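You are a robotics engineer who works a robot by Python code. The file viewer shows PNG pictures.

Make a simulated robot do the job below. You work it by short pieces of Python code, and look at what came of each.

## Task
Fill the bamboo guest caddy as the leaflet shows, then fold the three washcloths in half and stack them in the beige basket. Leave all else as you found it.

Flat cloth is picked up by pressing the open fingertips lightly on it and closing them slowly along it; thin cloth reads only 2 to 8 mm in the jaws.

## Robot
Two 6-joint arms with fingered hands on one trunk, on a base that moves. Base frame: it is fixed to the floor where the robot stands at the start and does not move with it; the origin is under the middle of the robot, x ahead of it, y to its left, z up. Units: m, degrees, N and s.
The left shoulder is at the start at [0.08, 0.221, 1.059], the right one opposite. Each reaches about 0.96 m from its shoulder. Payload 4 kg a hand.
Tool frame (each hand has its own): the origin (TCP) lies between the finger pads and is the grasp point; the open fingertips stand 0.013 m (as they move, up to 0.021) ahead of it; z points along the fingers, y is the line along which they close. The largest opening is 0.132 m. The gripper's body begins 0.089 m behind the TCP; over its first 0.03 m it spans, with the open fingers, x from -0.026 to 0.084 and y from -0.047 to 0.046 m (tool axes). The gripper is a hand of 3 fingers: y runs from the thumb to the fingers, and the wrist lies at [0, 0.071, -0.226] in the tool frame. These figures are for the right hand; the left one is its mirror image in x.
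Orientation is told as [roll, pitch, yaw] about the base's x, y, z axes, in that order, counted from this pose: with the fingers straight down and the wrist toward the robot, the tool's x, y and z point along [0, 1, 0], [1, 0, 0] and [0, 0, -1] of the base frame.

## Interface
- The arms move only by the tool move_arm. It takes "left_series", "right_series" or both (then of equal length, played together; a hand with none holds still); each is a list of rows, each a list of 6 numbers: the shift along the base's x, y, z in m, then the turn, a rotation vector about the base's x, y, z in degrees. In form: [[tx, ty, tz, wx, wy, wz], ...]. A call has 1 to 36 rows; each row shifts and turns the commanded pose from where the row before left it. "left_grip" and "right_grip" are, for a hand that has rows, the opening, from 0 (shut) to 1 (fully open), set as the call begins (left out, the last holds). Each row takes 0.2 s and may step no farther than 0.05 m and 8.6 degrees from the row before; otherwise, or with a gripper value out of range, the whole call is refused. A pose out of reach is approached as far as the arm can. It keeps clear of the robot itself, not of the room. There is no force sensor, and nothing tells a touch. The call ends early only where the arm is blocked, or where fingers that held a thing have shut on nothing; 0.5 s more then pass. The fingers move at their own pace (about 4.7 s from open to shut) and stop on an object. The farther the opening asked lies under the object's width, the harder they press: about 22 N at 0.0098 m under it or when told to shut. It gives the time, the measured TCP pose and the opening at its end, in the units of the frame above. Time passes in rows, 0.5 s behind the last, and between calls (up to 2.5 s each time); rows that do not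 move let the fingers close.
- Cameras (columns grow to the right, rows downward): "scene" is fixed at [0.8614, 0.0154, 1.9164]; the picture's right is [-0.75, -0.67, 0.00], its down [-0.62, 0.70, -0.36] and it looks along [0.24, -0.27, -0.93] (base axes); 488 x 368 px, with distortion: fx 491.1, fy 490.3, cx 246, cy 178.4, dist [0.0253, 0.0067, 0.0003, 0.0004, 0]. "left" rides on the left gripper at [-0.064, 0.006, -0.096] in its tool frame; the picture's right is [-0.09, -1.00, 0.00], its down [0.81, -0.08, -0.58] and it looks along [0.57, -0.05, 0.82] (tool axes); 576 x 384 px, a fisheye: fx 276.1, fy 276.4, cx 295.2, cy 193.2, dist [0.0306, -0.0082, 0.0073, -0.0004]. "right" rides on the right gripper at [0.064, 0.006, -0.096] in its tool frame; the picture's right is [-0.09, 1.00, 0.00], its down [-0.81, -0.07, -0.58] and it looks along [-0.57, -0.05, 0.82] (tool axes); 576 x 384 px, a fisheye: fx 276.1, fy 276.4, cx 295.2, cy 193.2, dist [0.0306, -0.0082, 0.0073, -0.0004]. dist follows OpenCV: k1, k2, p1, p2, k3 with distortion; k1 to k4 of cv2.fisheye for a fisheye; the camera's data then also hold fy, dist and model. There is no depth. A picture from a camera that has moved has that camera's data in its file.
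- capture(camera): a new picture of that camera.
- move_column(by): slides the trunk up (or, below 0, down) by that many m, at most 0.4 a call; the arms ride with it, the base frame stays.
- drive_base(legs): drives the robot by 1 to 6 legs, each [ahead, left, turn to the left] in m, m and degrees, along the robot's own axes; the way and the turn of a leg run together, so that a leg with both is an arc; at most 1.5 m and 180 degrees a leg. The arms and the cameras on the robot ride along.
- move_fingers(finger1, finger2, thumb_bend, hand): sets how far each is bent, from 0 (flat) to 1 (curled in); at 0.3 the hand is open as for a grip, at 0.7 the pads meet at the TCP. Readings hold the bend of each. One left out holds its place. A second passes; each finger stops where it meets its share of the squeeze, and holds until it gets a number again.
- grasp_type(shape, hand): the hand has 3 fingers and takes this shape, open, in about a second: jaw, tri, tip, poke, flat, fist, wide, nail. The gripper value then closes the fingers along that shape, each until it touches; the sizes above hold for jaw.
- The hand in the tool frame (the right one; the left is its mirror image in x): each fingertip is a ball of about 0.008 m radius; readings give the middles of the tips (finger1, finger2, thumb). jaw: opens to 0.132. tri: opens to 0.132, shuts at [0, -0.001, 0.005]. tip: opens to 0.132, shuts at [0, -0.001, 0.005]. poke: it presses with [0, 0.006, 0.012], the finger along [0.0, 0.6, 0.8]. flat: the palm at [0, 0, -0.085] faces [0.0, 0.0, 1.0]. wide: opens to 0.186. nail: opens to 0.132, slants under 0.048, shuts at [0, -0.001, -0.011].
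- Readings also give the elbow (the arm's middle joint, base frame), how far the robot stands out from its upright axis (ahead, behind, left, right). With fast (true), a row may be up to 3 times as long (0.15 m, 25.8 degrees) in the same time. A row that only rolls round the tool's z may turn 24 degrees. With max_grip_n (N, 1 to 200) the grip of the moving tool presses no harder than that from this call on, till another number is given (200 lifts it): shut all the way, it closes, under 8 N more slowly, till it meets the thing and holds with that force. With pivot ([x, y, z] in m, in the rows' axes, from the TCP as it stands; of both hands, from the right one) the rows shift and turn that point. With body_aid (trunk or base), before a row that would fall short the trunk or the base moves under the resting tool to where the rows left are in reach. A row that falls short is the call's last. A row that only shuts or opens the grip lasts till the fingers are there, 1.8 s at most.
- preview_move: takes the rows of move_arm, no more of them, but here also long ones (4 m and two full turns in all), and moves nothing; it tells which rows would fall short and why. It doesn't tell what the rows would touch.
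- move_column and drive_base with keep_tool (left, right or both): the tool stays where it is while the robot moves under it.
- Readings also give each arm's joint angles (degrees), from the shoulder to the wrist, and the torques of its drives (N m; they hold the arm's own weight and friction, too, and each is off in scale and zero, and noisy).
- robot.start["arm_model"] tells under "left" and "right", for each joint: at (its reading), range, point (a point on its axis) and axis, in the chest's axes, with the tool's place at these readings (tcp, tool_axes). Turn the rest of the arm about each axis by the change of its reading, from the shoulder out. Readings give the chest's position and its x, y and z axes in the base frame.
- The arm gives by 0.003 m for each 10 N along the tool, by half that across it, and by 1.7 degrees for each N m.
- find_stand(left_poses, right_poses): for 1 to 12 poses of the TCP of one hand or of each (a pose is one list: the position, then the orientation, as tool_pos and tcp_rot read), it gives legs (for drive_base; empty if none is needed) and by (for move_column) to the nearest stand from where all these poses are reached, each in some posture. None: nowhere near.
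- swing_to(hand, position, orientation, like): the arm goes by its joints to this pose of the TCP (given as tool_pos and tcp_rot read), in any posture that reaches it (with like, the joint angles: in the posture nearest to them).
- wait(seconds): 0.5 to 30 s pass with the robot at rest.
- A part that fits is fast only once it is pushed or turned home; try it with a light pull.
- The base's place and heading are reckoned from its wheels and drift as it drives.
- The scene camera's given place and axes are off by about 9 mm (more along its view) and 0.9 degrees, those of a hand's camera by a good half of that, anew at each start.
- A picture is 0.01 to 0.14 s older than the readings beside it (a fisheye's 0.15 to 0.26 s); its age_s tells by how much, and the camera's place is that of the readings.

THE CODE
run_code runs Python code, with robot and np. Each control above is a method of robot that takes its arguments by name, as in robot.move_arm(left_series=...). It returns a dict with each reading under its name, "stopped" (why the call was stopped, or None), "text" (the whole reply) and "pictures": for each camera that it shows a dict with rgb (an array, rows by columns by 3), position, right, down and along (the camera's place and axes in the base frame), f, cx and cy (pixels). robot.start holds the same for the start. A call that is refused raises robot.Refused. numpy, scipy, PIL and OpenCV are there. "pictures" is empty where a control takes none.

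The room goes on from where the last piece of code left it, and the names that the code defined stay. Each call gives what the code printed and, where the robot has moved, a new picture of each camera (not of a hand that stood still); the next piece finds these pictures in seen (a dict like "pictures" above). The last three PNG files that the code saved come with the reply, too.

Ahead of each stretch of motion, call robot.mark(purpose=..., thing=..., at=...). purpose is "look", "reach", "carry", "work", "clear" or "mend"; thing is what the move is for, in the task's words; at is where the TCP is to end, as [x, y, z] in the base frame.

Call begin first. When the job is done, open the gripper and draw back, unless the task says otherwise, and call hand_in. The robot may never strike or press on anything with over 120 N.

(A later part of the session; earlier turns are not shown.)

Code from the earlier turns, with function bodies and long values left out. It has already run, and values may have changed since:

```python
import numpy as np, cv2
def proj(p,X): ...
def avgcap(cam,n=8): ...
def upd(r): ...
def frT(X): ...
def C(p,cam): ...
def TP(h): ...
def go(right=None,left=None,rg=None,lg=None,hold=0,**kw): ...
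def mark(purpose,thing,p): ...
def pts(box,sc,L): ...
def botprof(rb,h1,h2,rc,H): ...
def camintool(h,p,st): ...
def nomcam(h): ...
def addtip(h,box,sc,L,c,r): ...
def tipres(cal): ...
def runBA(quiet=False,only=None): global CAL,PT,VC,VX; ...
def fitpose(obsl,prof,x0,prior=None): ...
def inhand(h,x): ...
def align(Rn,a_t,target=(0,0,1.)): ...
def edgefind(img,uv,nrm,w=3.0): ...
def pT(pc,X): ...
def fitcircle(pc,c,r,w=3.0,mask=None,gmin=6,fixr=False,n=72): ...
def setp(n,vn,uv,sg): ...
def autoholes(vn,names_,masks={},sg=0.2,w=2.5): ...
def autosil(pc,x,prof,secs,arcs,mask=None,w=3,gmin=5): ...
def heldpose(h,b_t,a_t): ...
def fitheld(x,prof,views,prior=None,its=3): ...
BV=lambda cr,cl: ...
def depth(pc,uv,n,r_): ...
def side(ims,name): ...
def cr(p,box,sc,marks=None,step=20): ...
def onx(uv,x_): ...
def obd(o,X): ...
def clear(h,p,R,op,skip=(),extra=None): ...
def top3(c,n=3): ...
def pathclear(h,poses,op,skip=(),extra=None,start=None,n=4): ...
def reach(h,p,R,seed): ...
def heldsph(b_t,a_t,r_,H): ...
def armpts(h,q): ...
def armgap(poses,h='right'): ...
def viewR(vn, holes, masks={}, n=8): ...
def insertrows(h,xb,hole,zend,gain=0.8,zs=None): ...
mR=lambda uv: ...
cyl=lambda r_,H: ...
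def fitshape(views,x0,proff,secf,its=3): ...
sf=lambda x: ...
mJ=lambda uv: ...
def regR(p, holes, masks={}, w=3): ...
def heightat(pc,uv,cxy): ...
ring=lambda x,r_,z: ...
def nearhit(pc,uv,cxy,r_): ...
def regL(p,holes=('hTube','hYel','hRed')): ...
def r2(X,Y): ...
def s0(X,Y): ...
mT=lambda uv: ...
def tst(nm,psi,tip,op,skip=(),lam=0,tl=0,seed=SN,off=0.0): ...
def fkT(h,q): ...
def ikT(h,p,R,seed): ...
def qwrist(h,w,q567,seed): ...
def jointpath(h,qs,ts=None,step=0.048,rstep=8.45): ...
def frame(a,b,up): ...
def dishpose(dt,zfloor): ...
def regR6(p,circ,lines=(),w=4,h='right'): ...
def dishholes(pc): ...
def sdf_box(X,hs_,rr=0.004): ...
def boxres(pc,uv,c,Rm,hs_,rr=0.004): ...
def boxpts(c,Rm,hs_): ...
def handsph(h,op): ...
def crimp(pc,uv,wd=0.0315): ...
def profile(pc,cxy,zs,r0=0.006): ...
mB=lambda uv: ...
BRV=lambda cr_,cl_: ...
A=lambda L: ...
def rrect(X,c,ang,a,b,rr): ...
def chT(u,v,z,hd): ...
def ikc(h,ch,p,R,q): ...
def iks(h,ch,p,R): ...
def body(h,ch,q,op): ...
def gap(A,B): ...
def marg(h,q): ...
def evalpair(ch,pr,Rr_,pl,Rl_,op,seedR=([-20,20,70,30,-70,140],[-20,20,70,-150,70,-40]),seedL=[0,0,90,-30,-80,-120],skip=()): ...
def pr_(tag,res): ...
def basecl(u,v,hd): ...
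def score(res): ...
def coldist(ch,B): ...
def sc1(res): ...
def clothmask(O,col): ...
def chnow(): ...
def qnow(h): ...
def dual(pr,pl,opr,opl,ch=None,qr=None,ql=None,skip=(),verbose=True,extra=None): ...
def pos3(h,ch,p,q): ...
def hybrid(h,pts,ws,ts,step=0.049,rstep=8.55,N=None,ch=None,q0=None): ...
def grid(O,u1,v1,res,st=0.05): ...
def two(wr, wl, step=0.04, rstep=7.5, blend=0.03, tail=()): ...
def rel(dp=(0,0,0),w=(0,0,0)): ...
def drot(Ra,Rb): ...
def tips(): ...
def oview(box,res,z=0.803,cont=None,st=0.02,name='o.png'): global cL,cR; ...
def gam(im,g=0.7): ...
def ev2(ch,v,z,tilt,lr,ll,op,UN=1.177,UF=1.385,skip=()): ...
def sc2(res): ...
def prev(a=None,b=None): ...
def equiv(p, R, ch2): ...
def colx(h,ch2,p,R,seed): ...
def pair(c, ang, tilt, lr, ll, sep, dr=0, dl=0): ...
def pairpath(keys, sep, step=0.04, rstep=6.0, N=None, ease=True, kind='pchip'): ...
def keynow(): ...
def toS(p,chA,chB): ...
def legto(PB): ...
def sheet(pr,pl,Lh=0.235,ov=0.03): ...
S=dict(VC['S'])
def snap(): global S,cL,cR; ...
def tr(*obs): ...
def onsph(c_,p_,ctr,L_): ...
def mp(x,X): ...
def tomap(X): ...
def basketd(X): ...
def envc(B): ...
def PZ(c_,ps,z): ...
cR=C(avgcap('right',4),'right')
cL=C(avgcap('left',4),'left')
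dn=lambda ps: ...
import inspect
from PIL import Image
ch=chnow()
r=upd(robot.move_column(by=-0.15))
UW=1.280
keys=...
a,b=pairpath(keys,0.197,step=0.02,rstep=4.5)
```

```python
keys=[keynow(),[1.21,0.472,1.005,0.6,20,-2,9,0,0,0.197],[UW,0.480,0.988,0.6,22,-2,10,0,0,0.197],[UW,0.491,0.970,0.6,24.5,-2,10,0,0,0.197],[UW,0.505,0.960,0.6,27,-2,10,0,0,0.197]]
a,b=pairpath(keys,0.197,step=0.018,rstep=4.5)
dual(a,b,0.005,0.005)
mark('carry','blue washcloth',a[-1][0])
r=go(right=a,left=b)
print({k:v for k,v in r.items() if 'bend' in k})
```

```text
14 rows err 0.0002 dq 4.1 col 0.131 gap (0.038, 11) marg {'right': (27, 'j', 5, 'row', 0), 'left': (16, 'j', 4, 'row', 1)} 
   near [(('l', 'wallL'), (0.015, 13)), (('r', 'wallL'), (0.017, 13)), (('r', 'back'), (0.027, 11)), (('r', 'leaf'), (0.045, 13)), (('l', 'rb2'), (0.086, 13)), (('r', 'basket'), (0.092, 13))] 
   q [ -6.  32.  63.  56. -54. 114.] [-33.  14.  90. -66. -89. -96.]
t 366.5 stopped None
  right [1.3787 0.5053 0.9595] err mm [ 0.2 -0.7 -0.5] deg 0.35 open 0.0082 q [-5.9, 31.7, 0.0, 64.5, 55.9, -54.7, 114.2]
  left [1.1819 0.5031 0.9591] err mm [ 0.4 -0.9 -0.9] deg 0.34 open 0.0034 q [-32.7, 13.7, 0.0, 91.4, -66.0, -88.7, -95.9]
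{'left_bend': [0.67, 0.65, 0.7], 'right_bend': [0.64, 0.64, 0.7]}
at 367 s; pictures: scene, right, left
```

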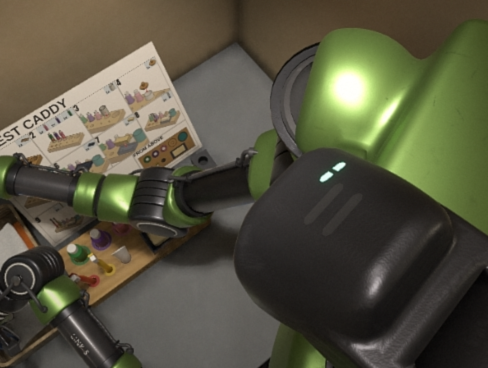

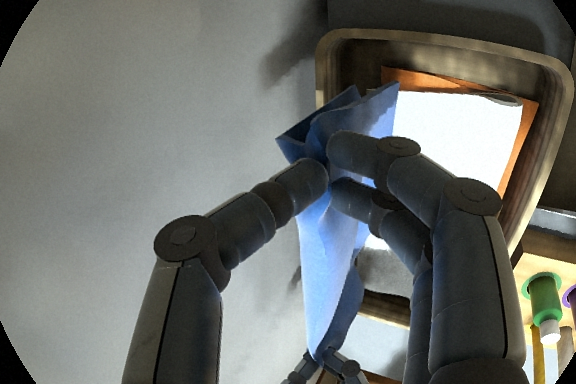

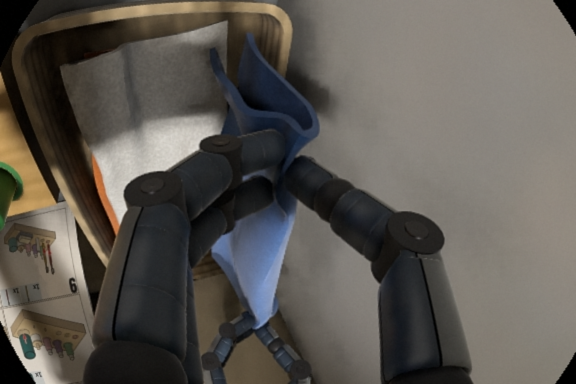

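```python
cR=C(avgcap('right',4),'right'); cL=C(avgcap('left',4),'left')
Image.fromarray(cR['rgb'][40:300,260:520]).resize((1040,1040),Image.LANCZOS).save('r.png')
Image.fromarray(gam(cL['rgb'],0.7)[0:330,120:380] if False else cL['rgb'][0:330,120:380]).resize((780,990),Image.LANCZOS).save('l.png')
for z in (0.825,0.835,0.845):
    print(z,'R',PZ(cR,[(356,86),(398,82)],z),'L',PZ(cL,[(212,48),(249,33)],z),'white',PZ(cL,[(227,22),(61,66)],z),PZ(cR,[(523,100)],z))
```

```text
0.825 R [[1.388, 0.519], [1.395, 0.485]] L [[1.165, 0.494], [1.153, 0.522]] white [[1.145, 0.504], [1.163, 0.382]] [[1.399, 0.386]]
0.835 R [[1.39, 0.516], [1.397, 0.484]] L [[1.162, 0.492], [1.151, 0.518]] white [[1.143, 0.501], [1.161, 0.385]] [[1.401, 0.39]]
0.845 R [[1.392, 0.514], [1.399, 0.483]] L [[1.159, 0.49], [1.149, 0.515]] white [[1.141, 0.499], [1.158, 0.389]] [[1.403, 0.393]]
at 367 s; pictures: r.png, l.png
```

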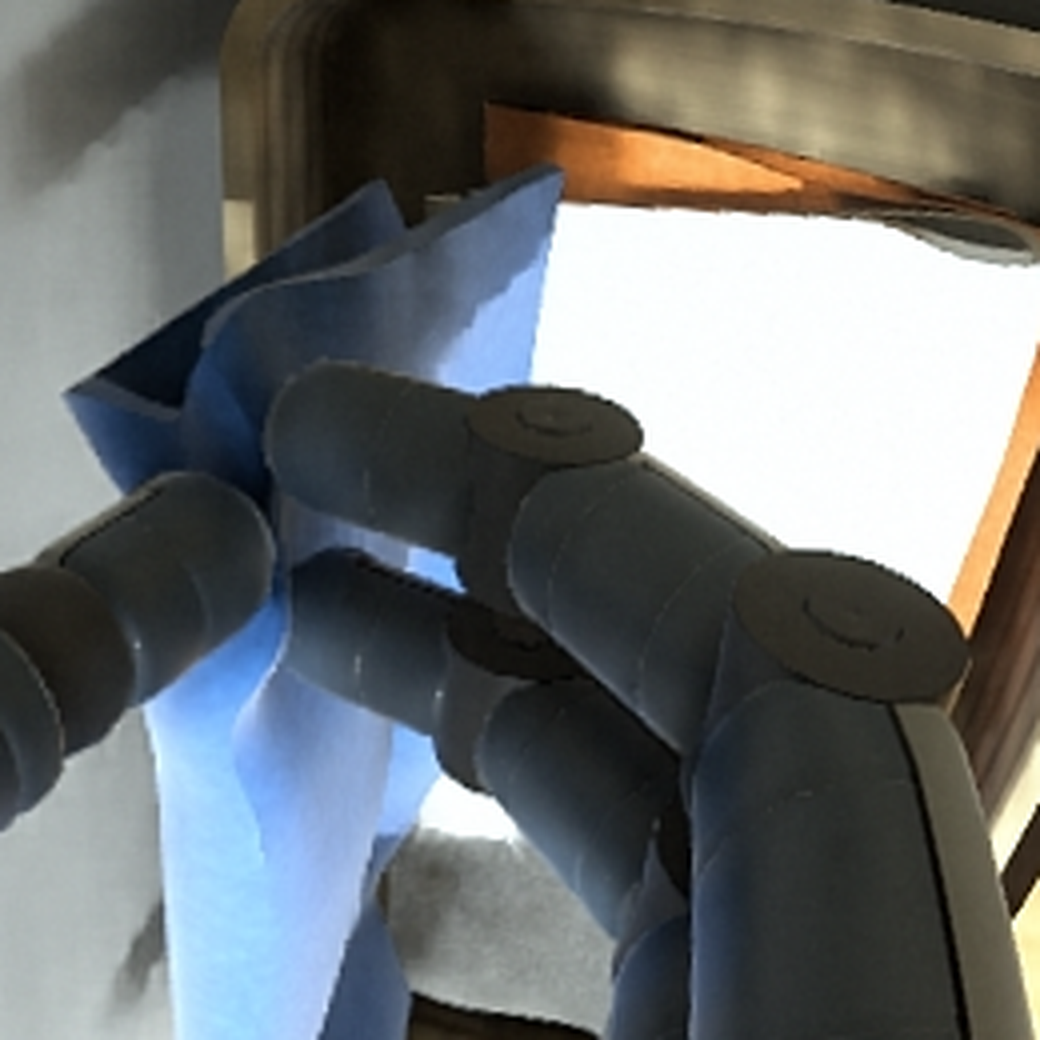

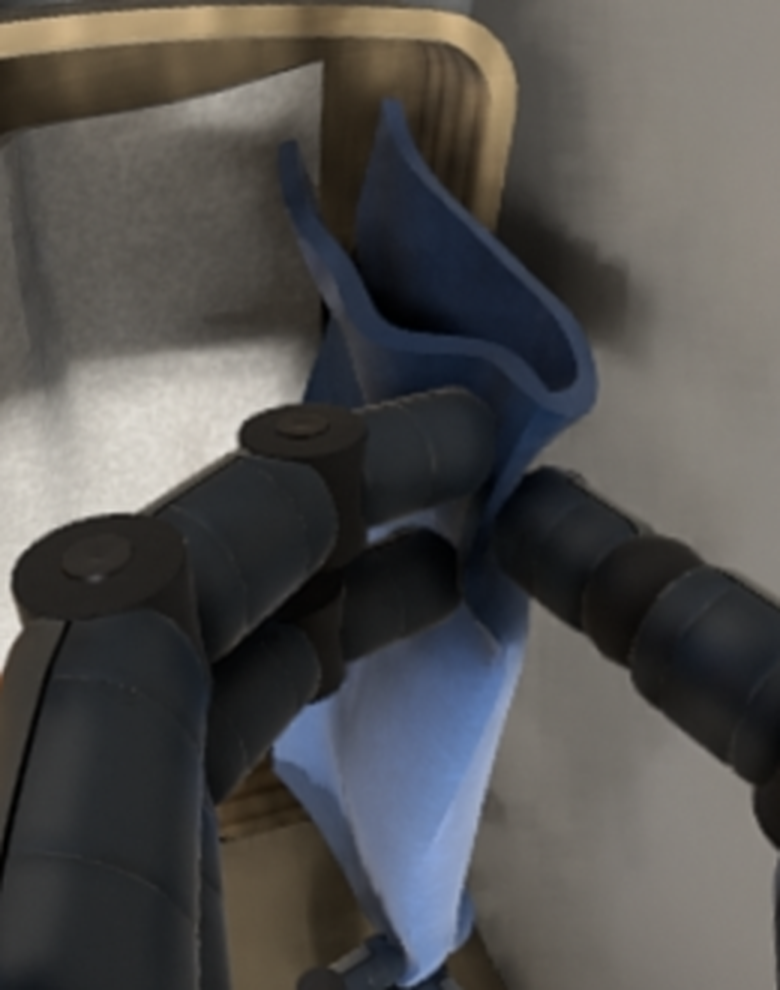

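```python
def proj_(c_,P): 
    return proj(c_,frT(np.array(P)))
for z in (0.825,0.835,0.845,0.855,0.865):
    P=np.r_[PZ(cR,[(399,82)],z)[0],z]
    print(z,P,proj_(cL,P))
Image.fromarray(cL['rgb'][190:350,170:330]).resize((960,960),Image.LANCZOS).save('l.png')
Image.fromarray(cR['rgb'][190:370,270:450]).resize((900,900),Image.LANCZOS).save('r.png')
```

```text
0.825 [1.395 0.484 0.825] [[207.8588 239.1915]]
0.835 [1.397 0.483 0.835] [[209.1524 246.5551]]
0.845 [1.399 0.482 0.845] [[210.5186 254.0866]]
0.855 [1.401 0.481 0.855] [[211.9596 261.7811]]
0.865 [1.403 0.48  0.865] [[213.4775 269.6327]]
at 367 s; pictures: l.png, r.png
```

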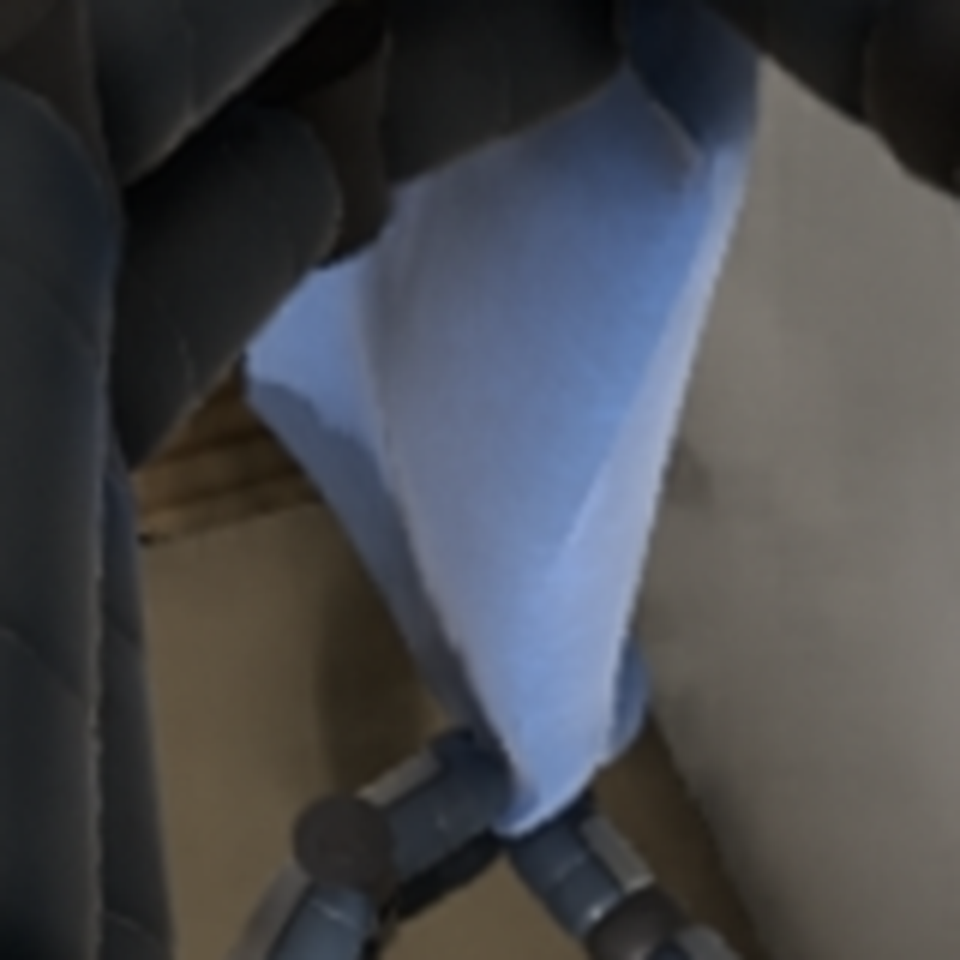

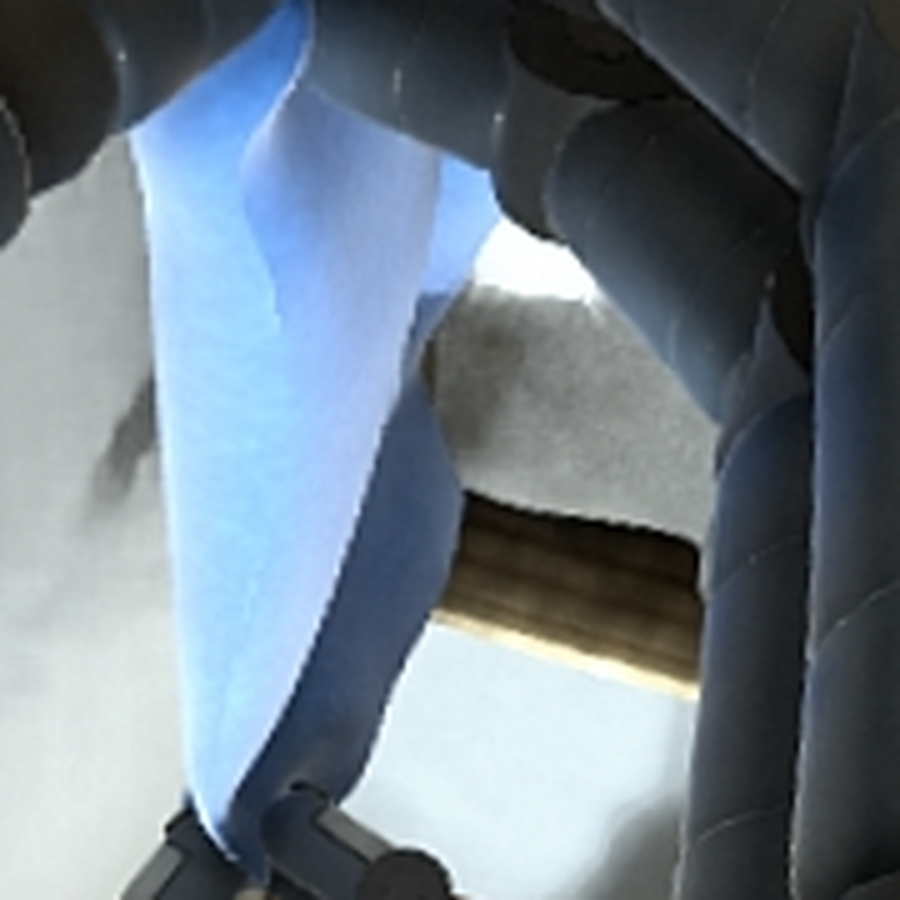

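```python
for v_,z_,t_ in((0.511,0.974,31),(0.512,0.974,33),(0.509,0.974,29)):
    keys=[keynow(),[UW,v_,z_,0.6,t_,-2,10,0,0,0.198]]
    a,b=pairpath(keys,0.197,step=0.008,rstep=3)
    dual(a,b,0.005,0.005)
```

```text
5 rows err 0.0001 dq 1.1 col 0.167 gap (0.037, 4) marg {'right': (59, 'j', 5, 'row', 0), 'left': (26, 'j', 4, 'row', 0)} 
   near [(('l', 'wallL'), (0.011, 4)), (('r', 'wallL'), (0.013, 4)), (('r', 'back'), (0.026, 1)), (('r', 'leaf'), (0.044, 0)), (('l', 'rb2'), (0.086, 0)), (('r', 'basket'), (0.093, 0))] 
   q [ -5.  32.  65.  61. -53. 112.] [-33.  14.  91. -70. -89. -96.]
5 rows err 0.0002 dq 1.9 col 0.166 gap (0.035, 4) marg {'right': (59, 'j', 5, 'row', 0), 'left': (26, 'j', 4, 'row', 0)} 
   near [(('l', 'wallL'), (0.011, 4)), (('r', 'wallL'), (0.013, 4)), (('r', 'back'), (0.026, 0)), (('r', 'leaf'), (0.041, 3)), (('l', 'rb2'), (0.081, 4)), (('l', 'yb2'), (0.092, 4))] 
   q [ -5.  31.  65.  64. -53. 109.] [-34.  14.  90. -72. -89. -95.]
4 rows err 0.0001 dq 1.0 col 0.167 gap (0.038, 2) marg {'right': (58, 'j', 5, 'row', 0), 'left': (26, 'j', 4, 'row', 3)} 
   near [(('l', 'wallL'), (0.012, 3)), (('r', 'wallL'), (0.014, 3)), (('r', 'back'), (0.026, 1)), (('r', 'leaf'), (0.045, 0)), (('l', 'rb2'), (0.087, 0)), (('l', 'basket'), (0.093, 0))] 
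   q [ -6.  32.  65.  58. -54. 114.] [-33.  14.  92. -68. -89. -97.]
at 367 s; pictures: none, as the robot has not moved
```

```python
keys=[keynow(),[UW,0.509,0.974,0.6,30,-2,10,0,0,0.198]]
a,b=pairpath(keys,0.197,step=0.008,rstep=3)
mark('carry','blue washcloth',a[-1][0])
r=go(right=a,left=b)
cR=C(avgcap('right',4),'right'); cL=C(avgcap('left',4),'left')
Image.fromarray(cR['rgb'][40:384,240:520]).resize((840,1032),Image.LANCZOS).save('r.png')
Image.fromarray(cL['rgb'][0:344,120:400]).resize((840,1032),Image.LANCZOS).save('l.png')
```

```text
t 369.0 stopped None
  right [1.3789 0.5097 0.9733] err mm [-0.1 -0.3 -0.7] deg 0.25 open 0.0082 q [-5.5, 31.1, 0.0, 66.3, 59.0, -54.1, 112.9]
  left [1.1807 0.5075 0.9739] err mm [-0.3 -0.5 -0.1] deg 0.41 open 0.0034 q [-33.4, 14.2, 0.0, 91.7, -69.6, -89.6, -96.5]
at 369 s; pictures: scene, right, left, r.png, l.png
```

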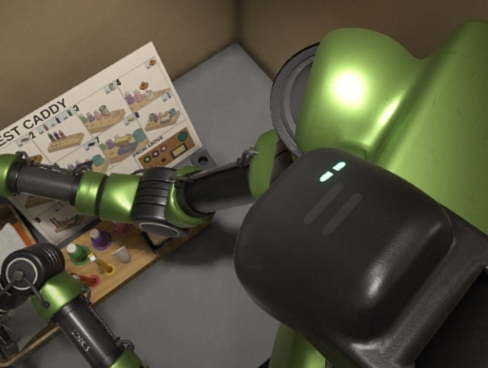

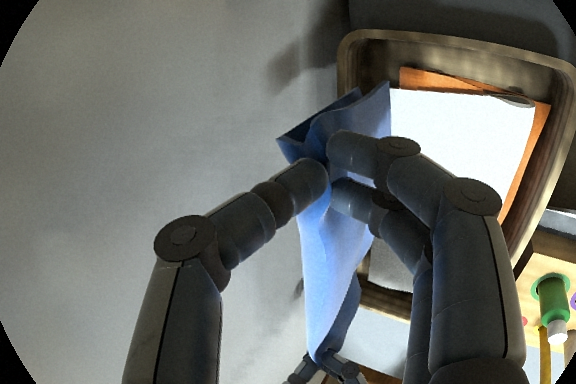

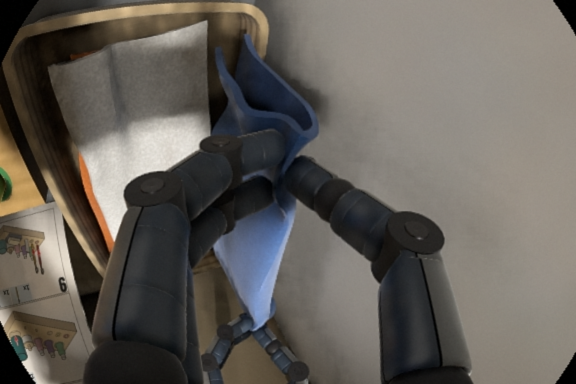

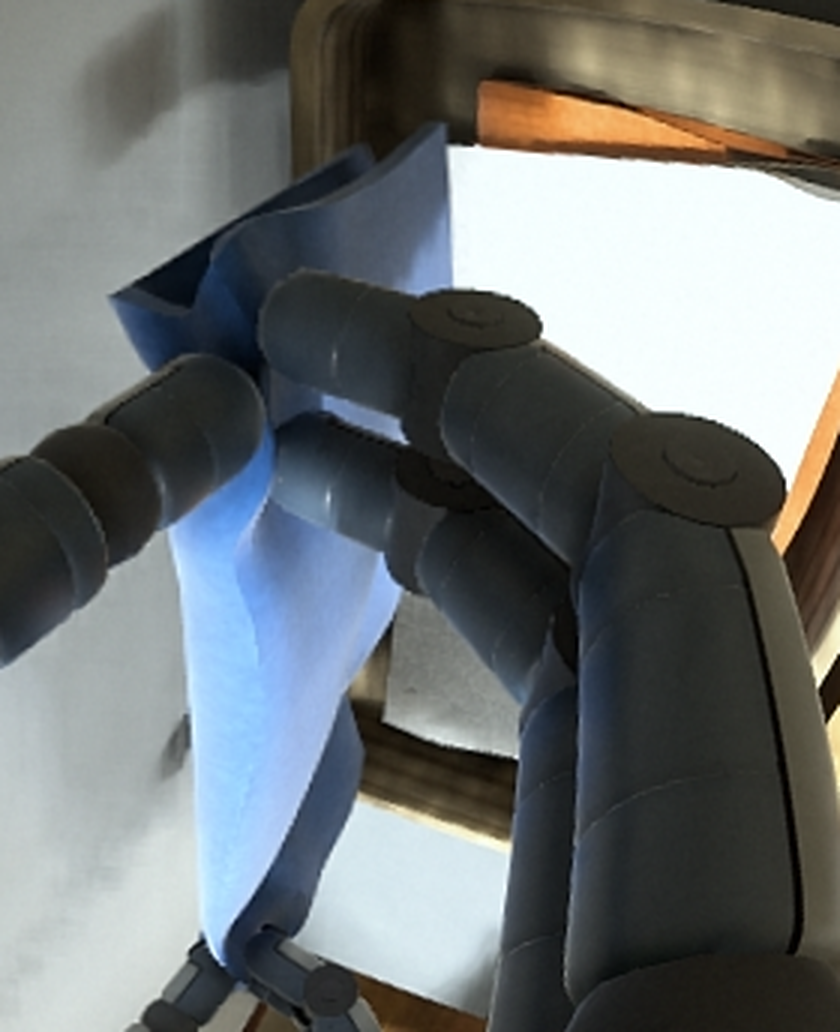

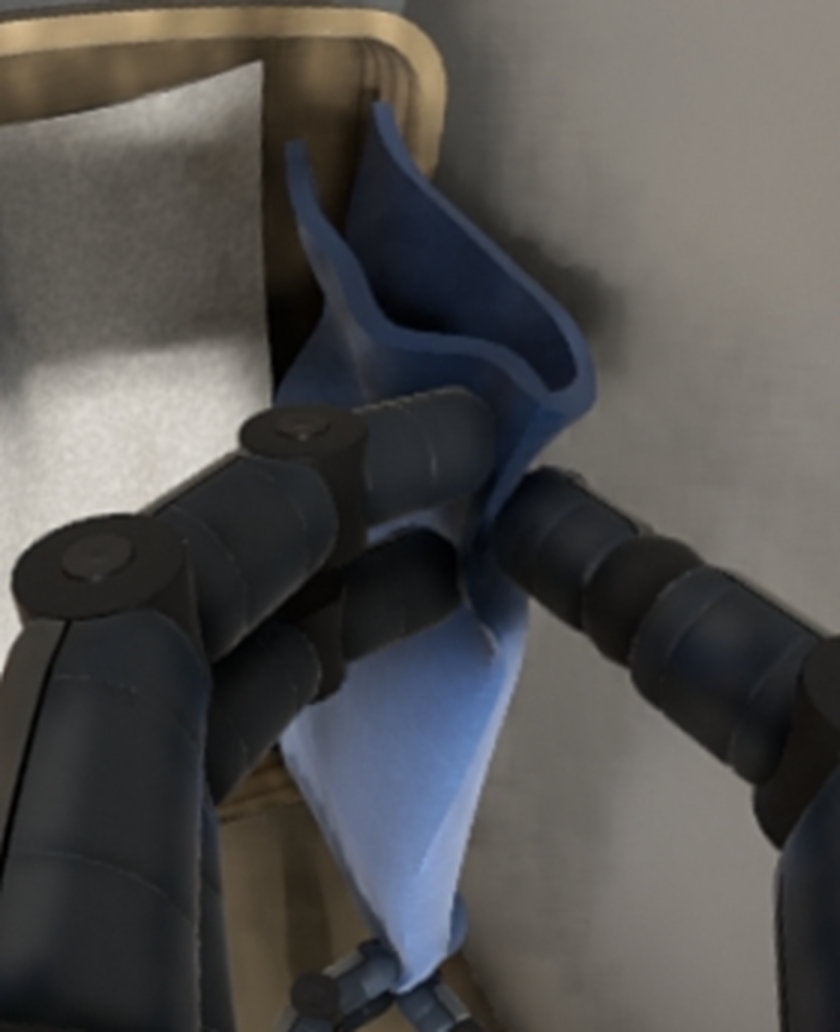

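```python
for z in (0.85,0.86):
    print(z,'R',PZ(cR,[(361,88),(388,81)],z),'L',PZ(cL,[(218,47),(247,34)],z))
# height of the white cloth's corners
print(tr((cR,(369,280)),(cL,(207,21))))
keys=[keynow(),[UW,0.507,0.955,0.6,27.5,-2,10,0,0,0.198],[UW,0.499,0.936,.6,24,-2,10,0,0,0.198],[UW,0.474,0.912,.6,14,-2,9,0,0,0.198],[UW,0.437,0.881,.6,-1,-2,7,0,0,0.199],[UW,0.413,0.861,.6,-9,-2,6,0,0,0.199],[UW,0.408,0.850,.6,-10,-2,5,0,0,0.199]]
a,b=pairpath(keys,0.197,step=0.014,rstep=4.5)
dual(a,b,0.005,0.005); prev(a,b)
for x,y in zip(a,b): print(x[0].round(3),y[0].round(3))
```

```text
0.85 R [[1.389, 0.524], [1.397, 0.503]] L [[1.159, 0.507], [1.149, 0.528]]
0.86 R [[1.391, 0.521], [1.399, 0.501]] L [[1.156, 0.504], [1.147, 0.524]]
(array([1.1439, 0.5021, 0.8253]), [1.5, 1.5])
14 rows err 0.0002 dq 4.6 col 0.167 gap (0.037, 0) marg {'right': (42, 'j', 2, 'row', 13), 'left': (26, 'j', 4, 'row', 0)} 
   near [(('l', 'basket'), (0.01, 13)), (('r', 'basket'), (0.011, 13)), (('l', 'wallL'), (0.013, 0)), (('r', 'wallL'), (0.015, 1)), (('r', 'leaf'), (0.023, 13)), (('r', 'back'), (0.027, 3))] 
   q [ -9.  39.  44.  22. -62. 128.] [-28.  15.  82. -29. -88. -98.]
every row is in reach
[1.379 0.51  0.969] [1.181 0.507 0.969]
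[1.379 0.509 0.96 ] [1.181 0.507 0.96 ]
[1.379 0.506 0.946] [1.181 0.503 0.946]
[1.379 0.499 0.934] [1.181 0.497 0.934]
[1.379 0.489 0.924] [1.181 0.487 0.924]
[1.379 0.479 0.915] [1.181 0.477 0.915]
[1.379 0.468 0.906] [1.181 0.466 0.906]
[1.379 0.458 0.897] [1.181 0.456 0.897]
[1.379 0.447 0.889] [1.181 0.445 0.889]
[1.379 0.437 0.88 ] [1.181 0.434 0.88 ]
[1.379 0.425 0.872] [1.181 0.423 0.872]
[1.379 0.415 0.862] [1.181 0.413 0.862]
[1.379 0.41  0.854] [1.181 0.408 0.854]
[1.379 0.409 0.85 ] [1.181 0.407 0.85 ]
at 369 s; pictures: scene
```

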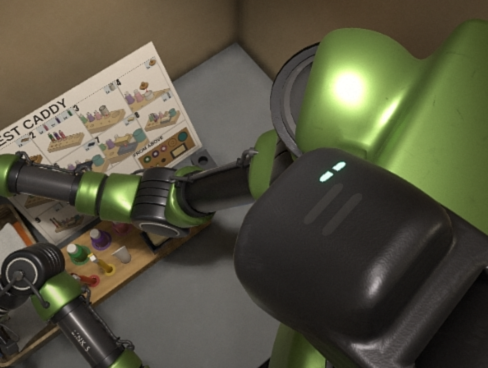

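```python
keys=[keynow(),[UW,0.505,0.957,0.6,27.5,-2,10,0,0,0.198],[UW,0.495,0.936,.6,23,-2,10,0,0,0.198],[UW,0.471,0.911,.6,13,-2,9,0,0,0.198],[UW,0.436,0.881,.6,-1,-2,7,0,0,0.199],[UW,0.413,0.862,.6,-9,-2,6,0,0,0.199],[UW,0.408,0.852,.6,-10,-2,5,0,0,0.199]]
a,b=pairpath(keys,0.197,step=0.013,rstep=4.5)
dual(a,b,0.005,0.005)
mark('carry','blue washcloth',a[-1][0])
r=go(right=a,left=b)
print({k:v for k,v in r.items() if 'bend' in k})
cR=C(avgcap('right',4),'right'); cL=C(avgcap('left',4),'left')
Image.fromarray(cR['rgb']).resize((1152,768),Image.LANCZOS).save('r.png')
Image.fromarray(cL['rgb']).resize((1152,768),Image.LANCZOS).save('l.png')
tips()
```

```text
15 rows err 0.0002 dq 4.0 col 0.167 gap (0.037, 0) marg {'right': (43, 'j', 2, 'row', 14), 'left': (26, 'j', 4, 'row', 0)} 
   near [(('r', 'basket'), (0.012, 14)), (('l', 'basket'), (0.012, 14)), (('l', 'wallL'), (0.014, 0)), (('r', 'wallL'), (0.015, 0)), (('r', 'leaf'), (0.023, 14)), (('r', 'back'), (0.027, 3))] 
   q [ -9.  39.  45.  22. -62. 128.] [-28.  15.  82. -29. -88. -98.]
t 372.9 stopped None
  right [1.3789 0.4098 0.8526] err mm [-0.6  0.8  0.6] deg 0.35 open 0.008 q [-8.9, 37.8, 0.0, 47.1, 21.7, -62.7, 128.6]
  left [1.1804 0.4072 0.8524] err mm [-0.2  0.3  0.4] deg 0.24 open 0.0036 q [-28.2, 14.8, 0.0, 83.2, -29.2, -88.5, -98.0]
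{'left_bend': [0.67, 0.65, 0.7], 'right_bend': [0.64, 0.63, 0.7]}
right [1.3789 0.4098 0.8526] [[1.3911, 0.3909, 0.8517], [1.3674, 0.3887, 0.8508], [1.378, 0.4063, 0.8535]] [0.64, 0.63, 0.7]
left [1.1804 0.4072 0.8524] [[1.1682, 0.3935, 0.8493], [1.1933, 0.3913, 0.8515], [1.1805, 0.4086, 0.8506]] [0.67, 0.65, 0.7]
at 373 s; pictures: scene, right, left, r.png, l.png
```

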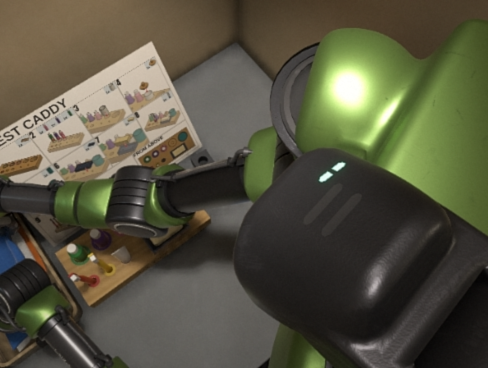

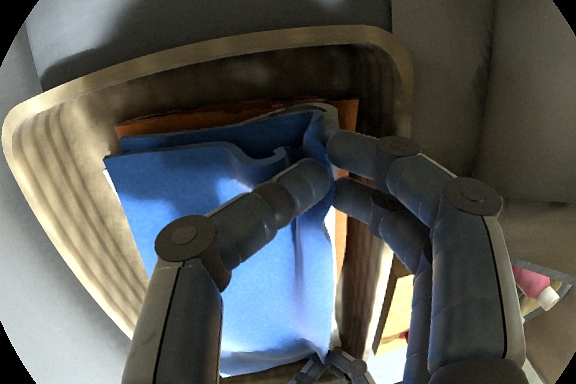

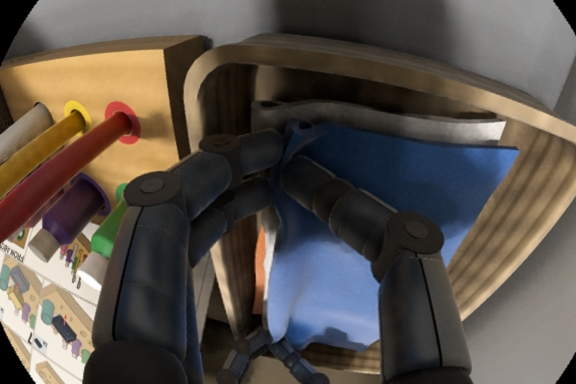

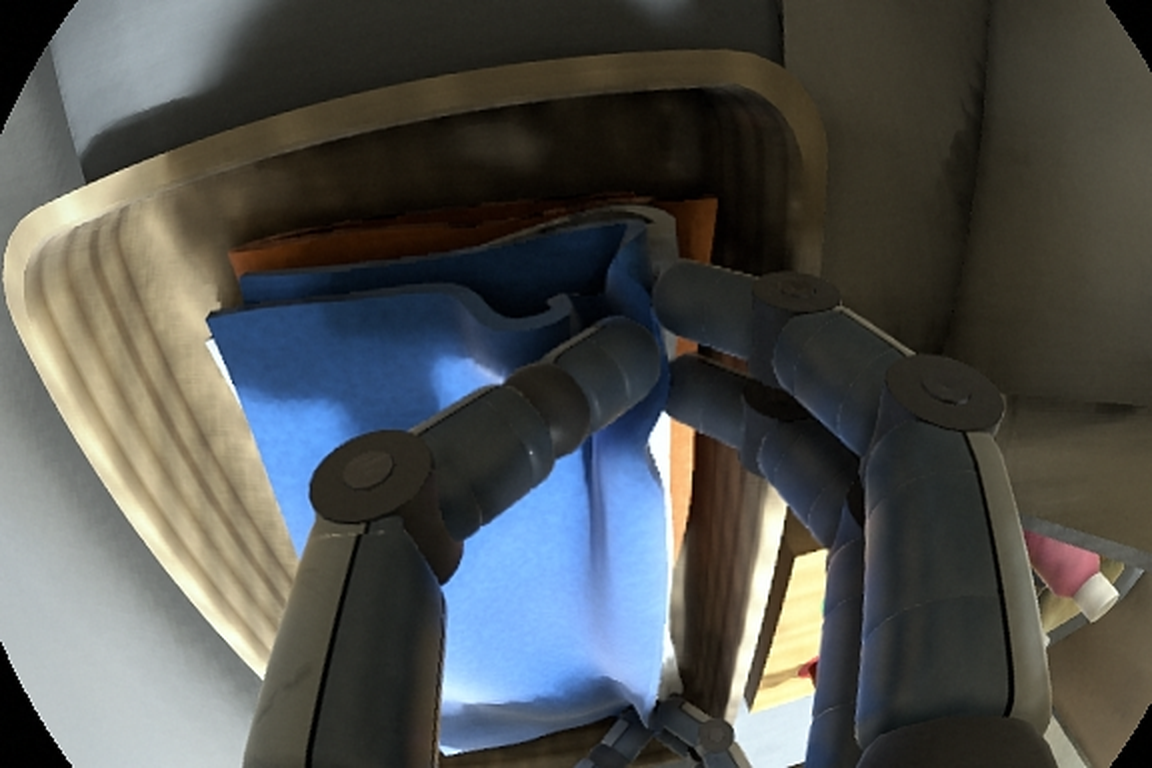

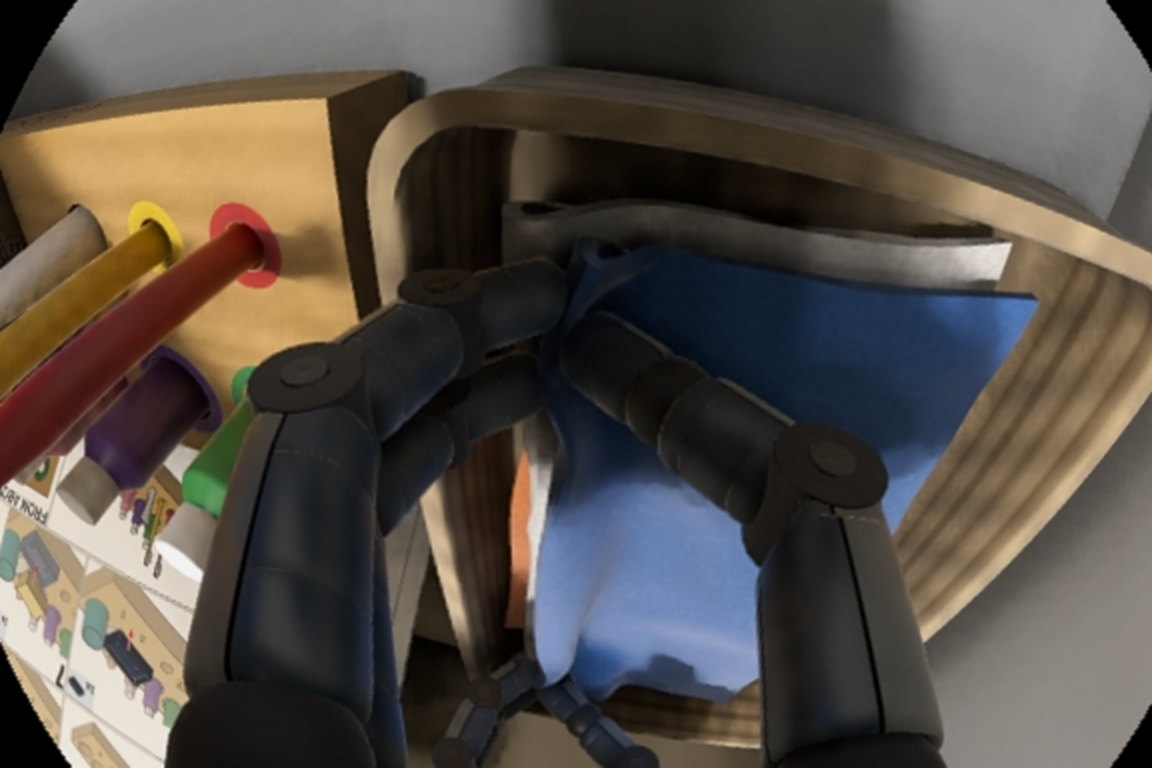

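```python
k0=keynow()
ks=[[UW,0.408+0.003*i,0.852+0.005*i,.6,-10,-2,5,0,0,0.199] for i in (1,2,3)]
a=[];b=[]
for k in ks:
    x,y=pair(k[:3],k[3],k[4],k[5],k[6],k[9],k[7],k[8]); a.append(x); b.append(y)
keys=[ks[-1],[UW,0.420,0.885,.6,-8,-2,5,0,0,0.199],[1.276,0.426,0.915,.6,-5,-2,6,0,0,0.199],[1.262,0.44,0.96,.6,0,-3,8,0,0,0.199]]
a2,b2=pairpath(keys,0.199,step=0.018,rstep=4.5,ease=False)
a+=a2;b+=b2
dual(a,b,0.024,0.022)
for x,y in zip(a,b): print(x[0].round(3),y[0].round(3))
```

```text
9 rows err 0.0001 dq 5.1 col 0.170 gap (0.041, 4) marg {'right': (38, 'j', 5, 'row', 8), 'left': (17, 'j', 4, 'row', 8)} 
   near [(('r', 'basket'), (0.013, 0)), (('l', 'basket'), (0.013, 0)), (('r', 'leaf'), (0.02, 0)), (('r', 'back'), (0.028, 3)), (('l', 'rb2'), (0.038, 0)), (('r', 'table'), (0.041, 0))] 
   q [-10.  33.  71.  26. -73. 134.] [ -29.   13.  101.  -39.  -98. -106.]
[1.379 0.412 0.857] [1.181 0.41  0.857]
[1.379 0.415 0.862] [1.181 0.413 0.862]
[1.379 0.418 0.867] [1.181 0.416 0.867]
[1.379 0.421 0.883] [1.181 0.419 0.883]
[1.378 0.424 0.899] [1.179 0.422 0.899]
[1.375 0.427 0.915] [1.176 0.425 0.915]
[1.372 0.431 0.931] [1.173 0.429 0.931]
[1.367 0.436 0.946] [1.168 0.434 0.946]
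[1.361 0.441 0.96 ] [1.163 0.439 0.96 ]
at 373 s; pictures: none, as the robot has not moved
```

```python
mark('clear','blue washcloth',a[4][0])
r=go(right=a[:5],left=b[:5],rg=0.026/0.132,lg=0.023/0.132)
print({k:v for k,v in r.items() if 'bend' in k})
cR=C(avgcap('right',4),'right'); cL=C(avgcap('left',4),'left')
Image.fromarray(cR['rgb']).resize((1152,768),Image.LANCZOS).save('r.png')
Image.fromarray(cL['rgb']).resize((1152,768),Image.LANCZOS).save('l.png')
```

```text
t 374.6 stopped None
  right [1.3782 0.4231 0.8985] err mm [-0.1 -0.5 -0.8] deg 0.27 open 0.026 q [-8.9, 36.6, 0.0, 56.6, 23.1, -68.6, 130.6]
  left [1.1795 0.4215 0.8991] err mm [ 0.2 -0.1 -0.2] deg 0.10 open 0.0232 q [-28.1, 15.2, 0.0, 90.0, -32.4, -93.8, -102.1]
{'left_bend': [0.63, 0.63, 0.63], 'right_bend': [0.62, 0.62, 0.62]}
at 375 s; pictures: scene, right, left, r.png, l.png
```

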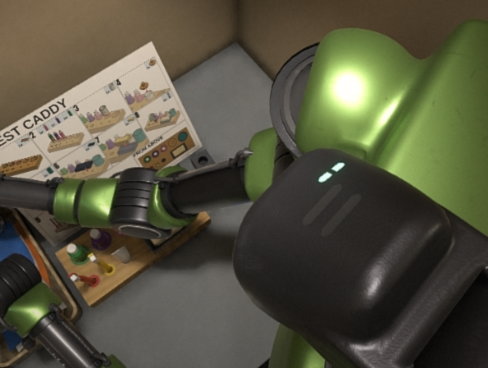

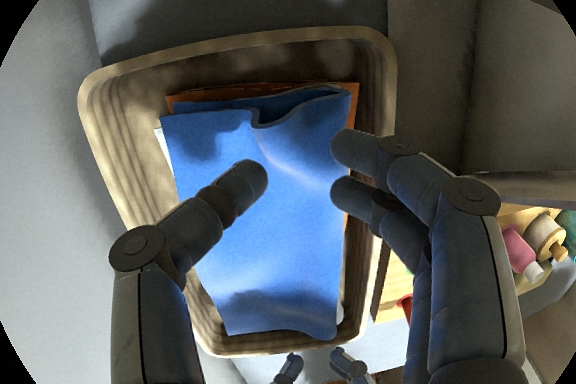

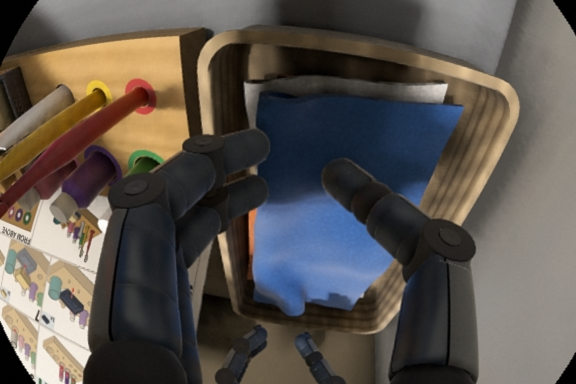

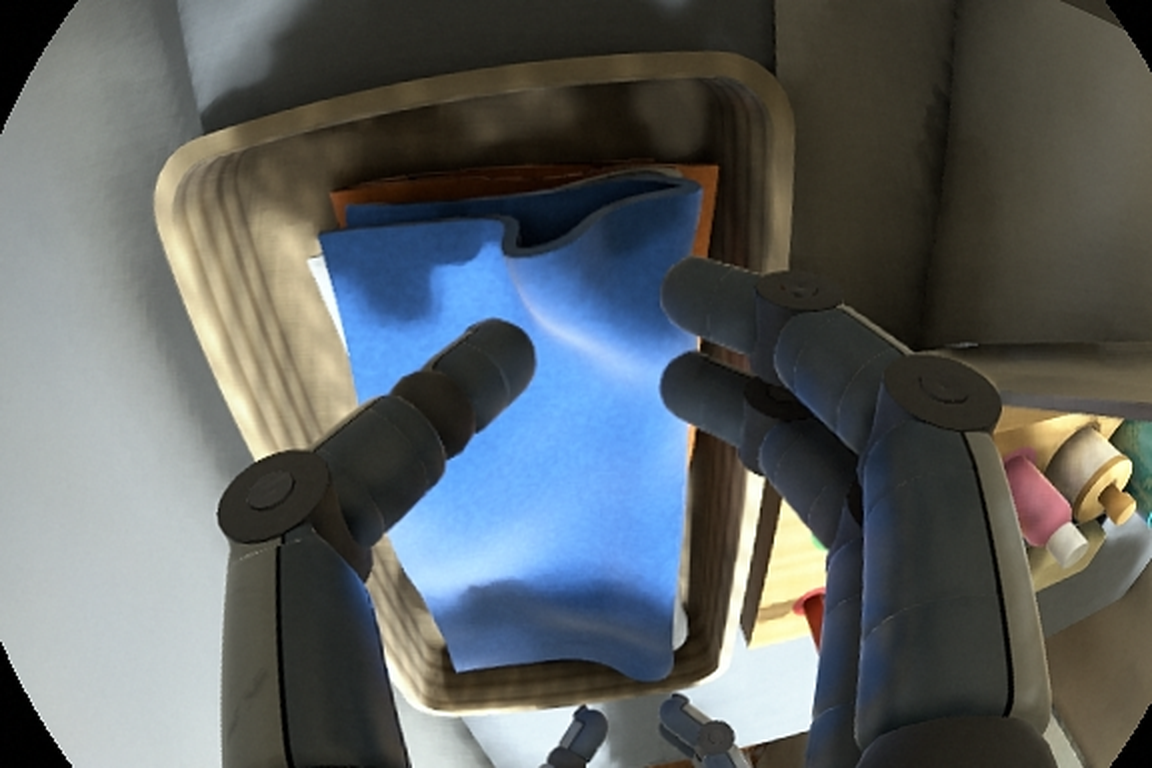

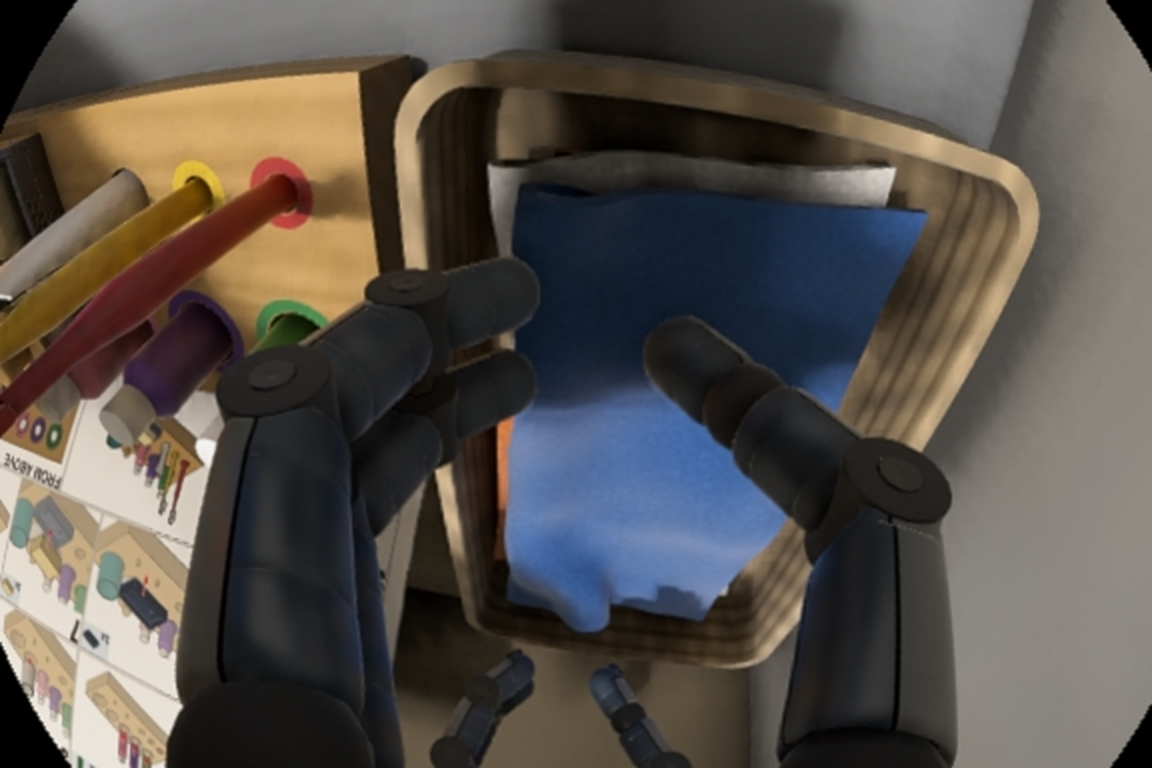

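```python
Image.fromarray(cR['rgb'][60:200,140:380]).resize((1200,700),Image.LANCZOS).save('r.png')
Image.fromarray(cL['rgb'][240:340,230:400]).resize((1190,700),Image.LANCZOS).save('l.png')
oview((1.12,1.45,0.34,0.56),0.0005,z=0.832)
```

```text
at 375 s; pictures: r.png, l.png, o.png
```

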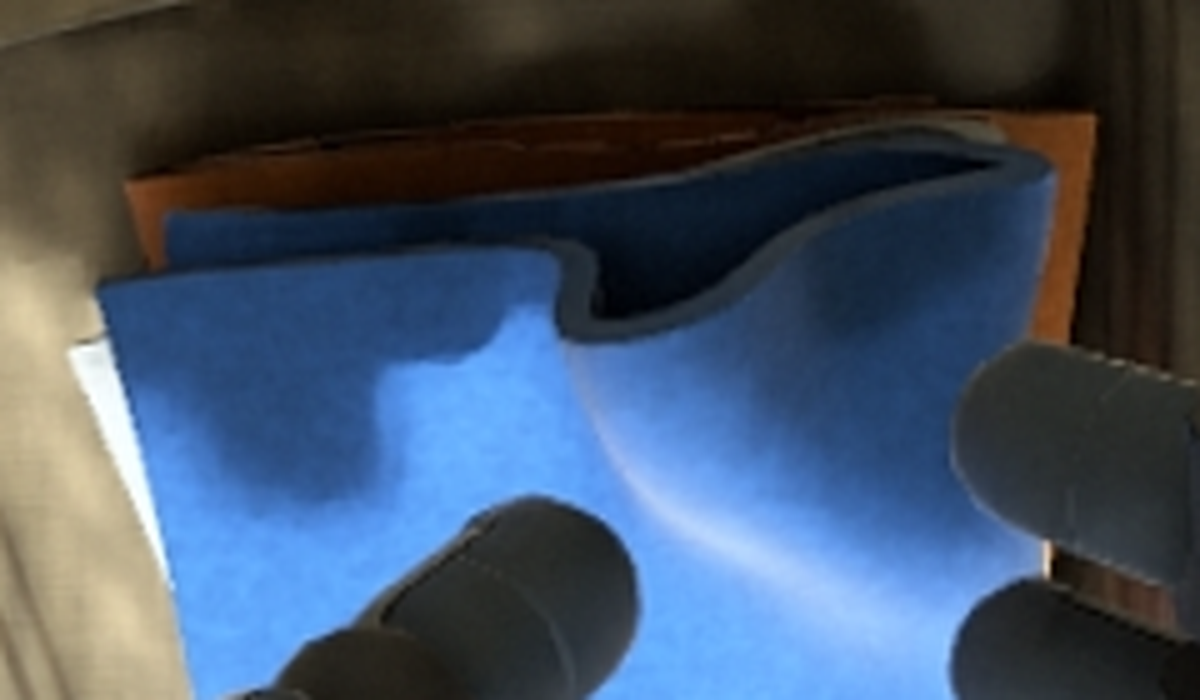

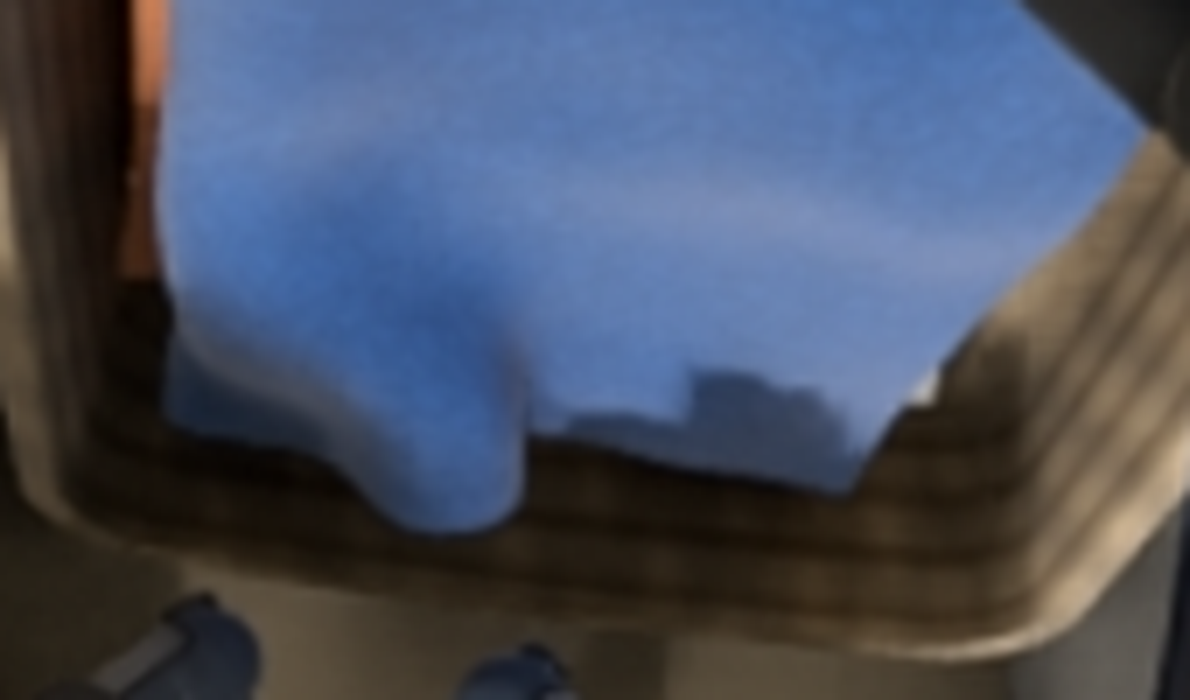

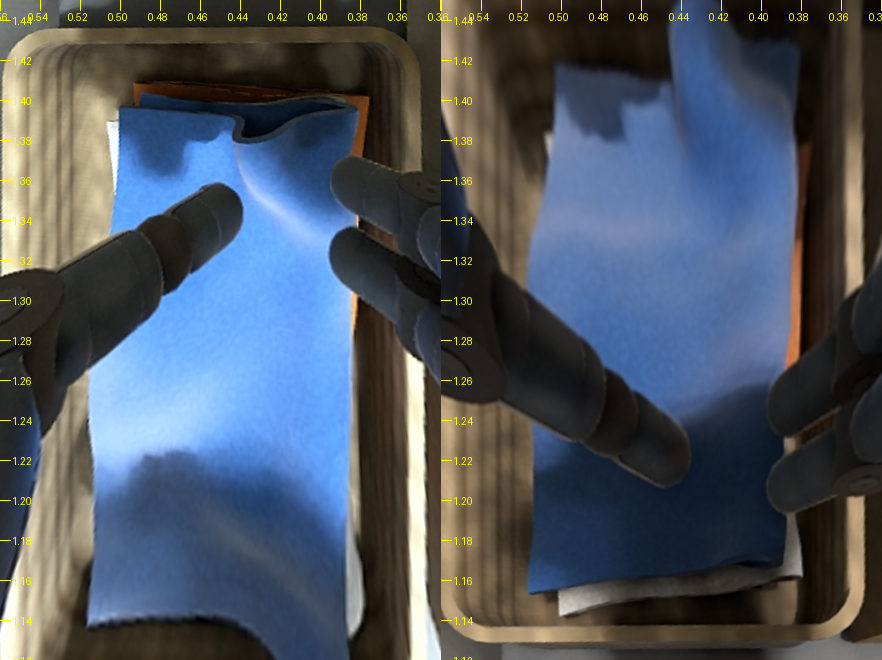

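```python
def R5(x,y): return (140+x/5,60+y/5)
def L7(x,y): return (230+x/7,240+y/7)
print('hump apex',tr((cR,R5(600,335)),(cL,L7(455,533))))
print('far-left top corner',tr((cR,R5(98,290)),(cL,L7(850,492))))
print('far crease',tr((cR,R5(1050,165)),(cL,L7(168,425))))
print('near-left',tr((cR,(228.5,335.5)),(cL,(463,105.5))))
print('near crease top',tr((cR,(325,340)),(cL,(280,99))), tr((cR,(336,337)),(cL,(260,93))))
print('valley',tr((cR,R5(550,245)),(cL,L7(535,436))))
```

```text
hump apex (array([1.3898, 0.436 , 0.8624]), [1.3, 1.3])
far-left top corner (array([1.3979, 0.4977, 0.842 ]), [1.4, 1.4])
far crease (array([1.3992, 0.3861, 0.8472]), [0.2, 0.2])
near-left (array([1.1511, 0.512 , 0.8394]), [0.0, 0.0])
near crease top (array([1.159 , 0.4064, 0.863 ]), [0.7, 0.7]) (array([1.1578, 0.3949, 0.8609]), [1.5, 1.5])
valley (array([1.3939, 0.4441, 0.841 ]), [1.6, 1.6])
at 375 s; pictures: none, as the robot has not moved
```

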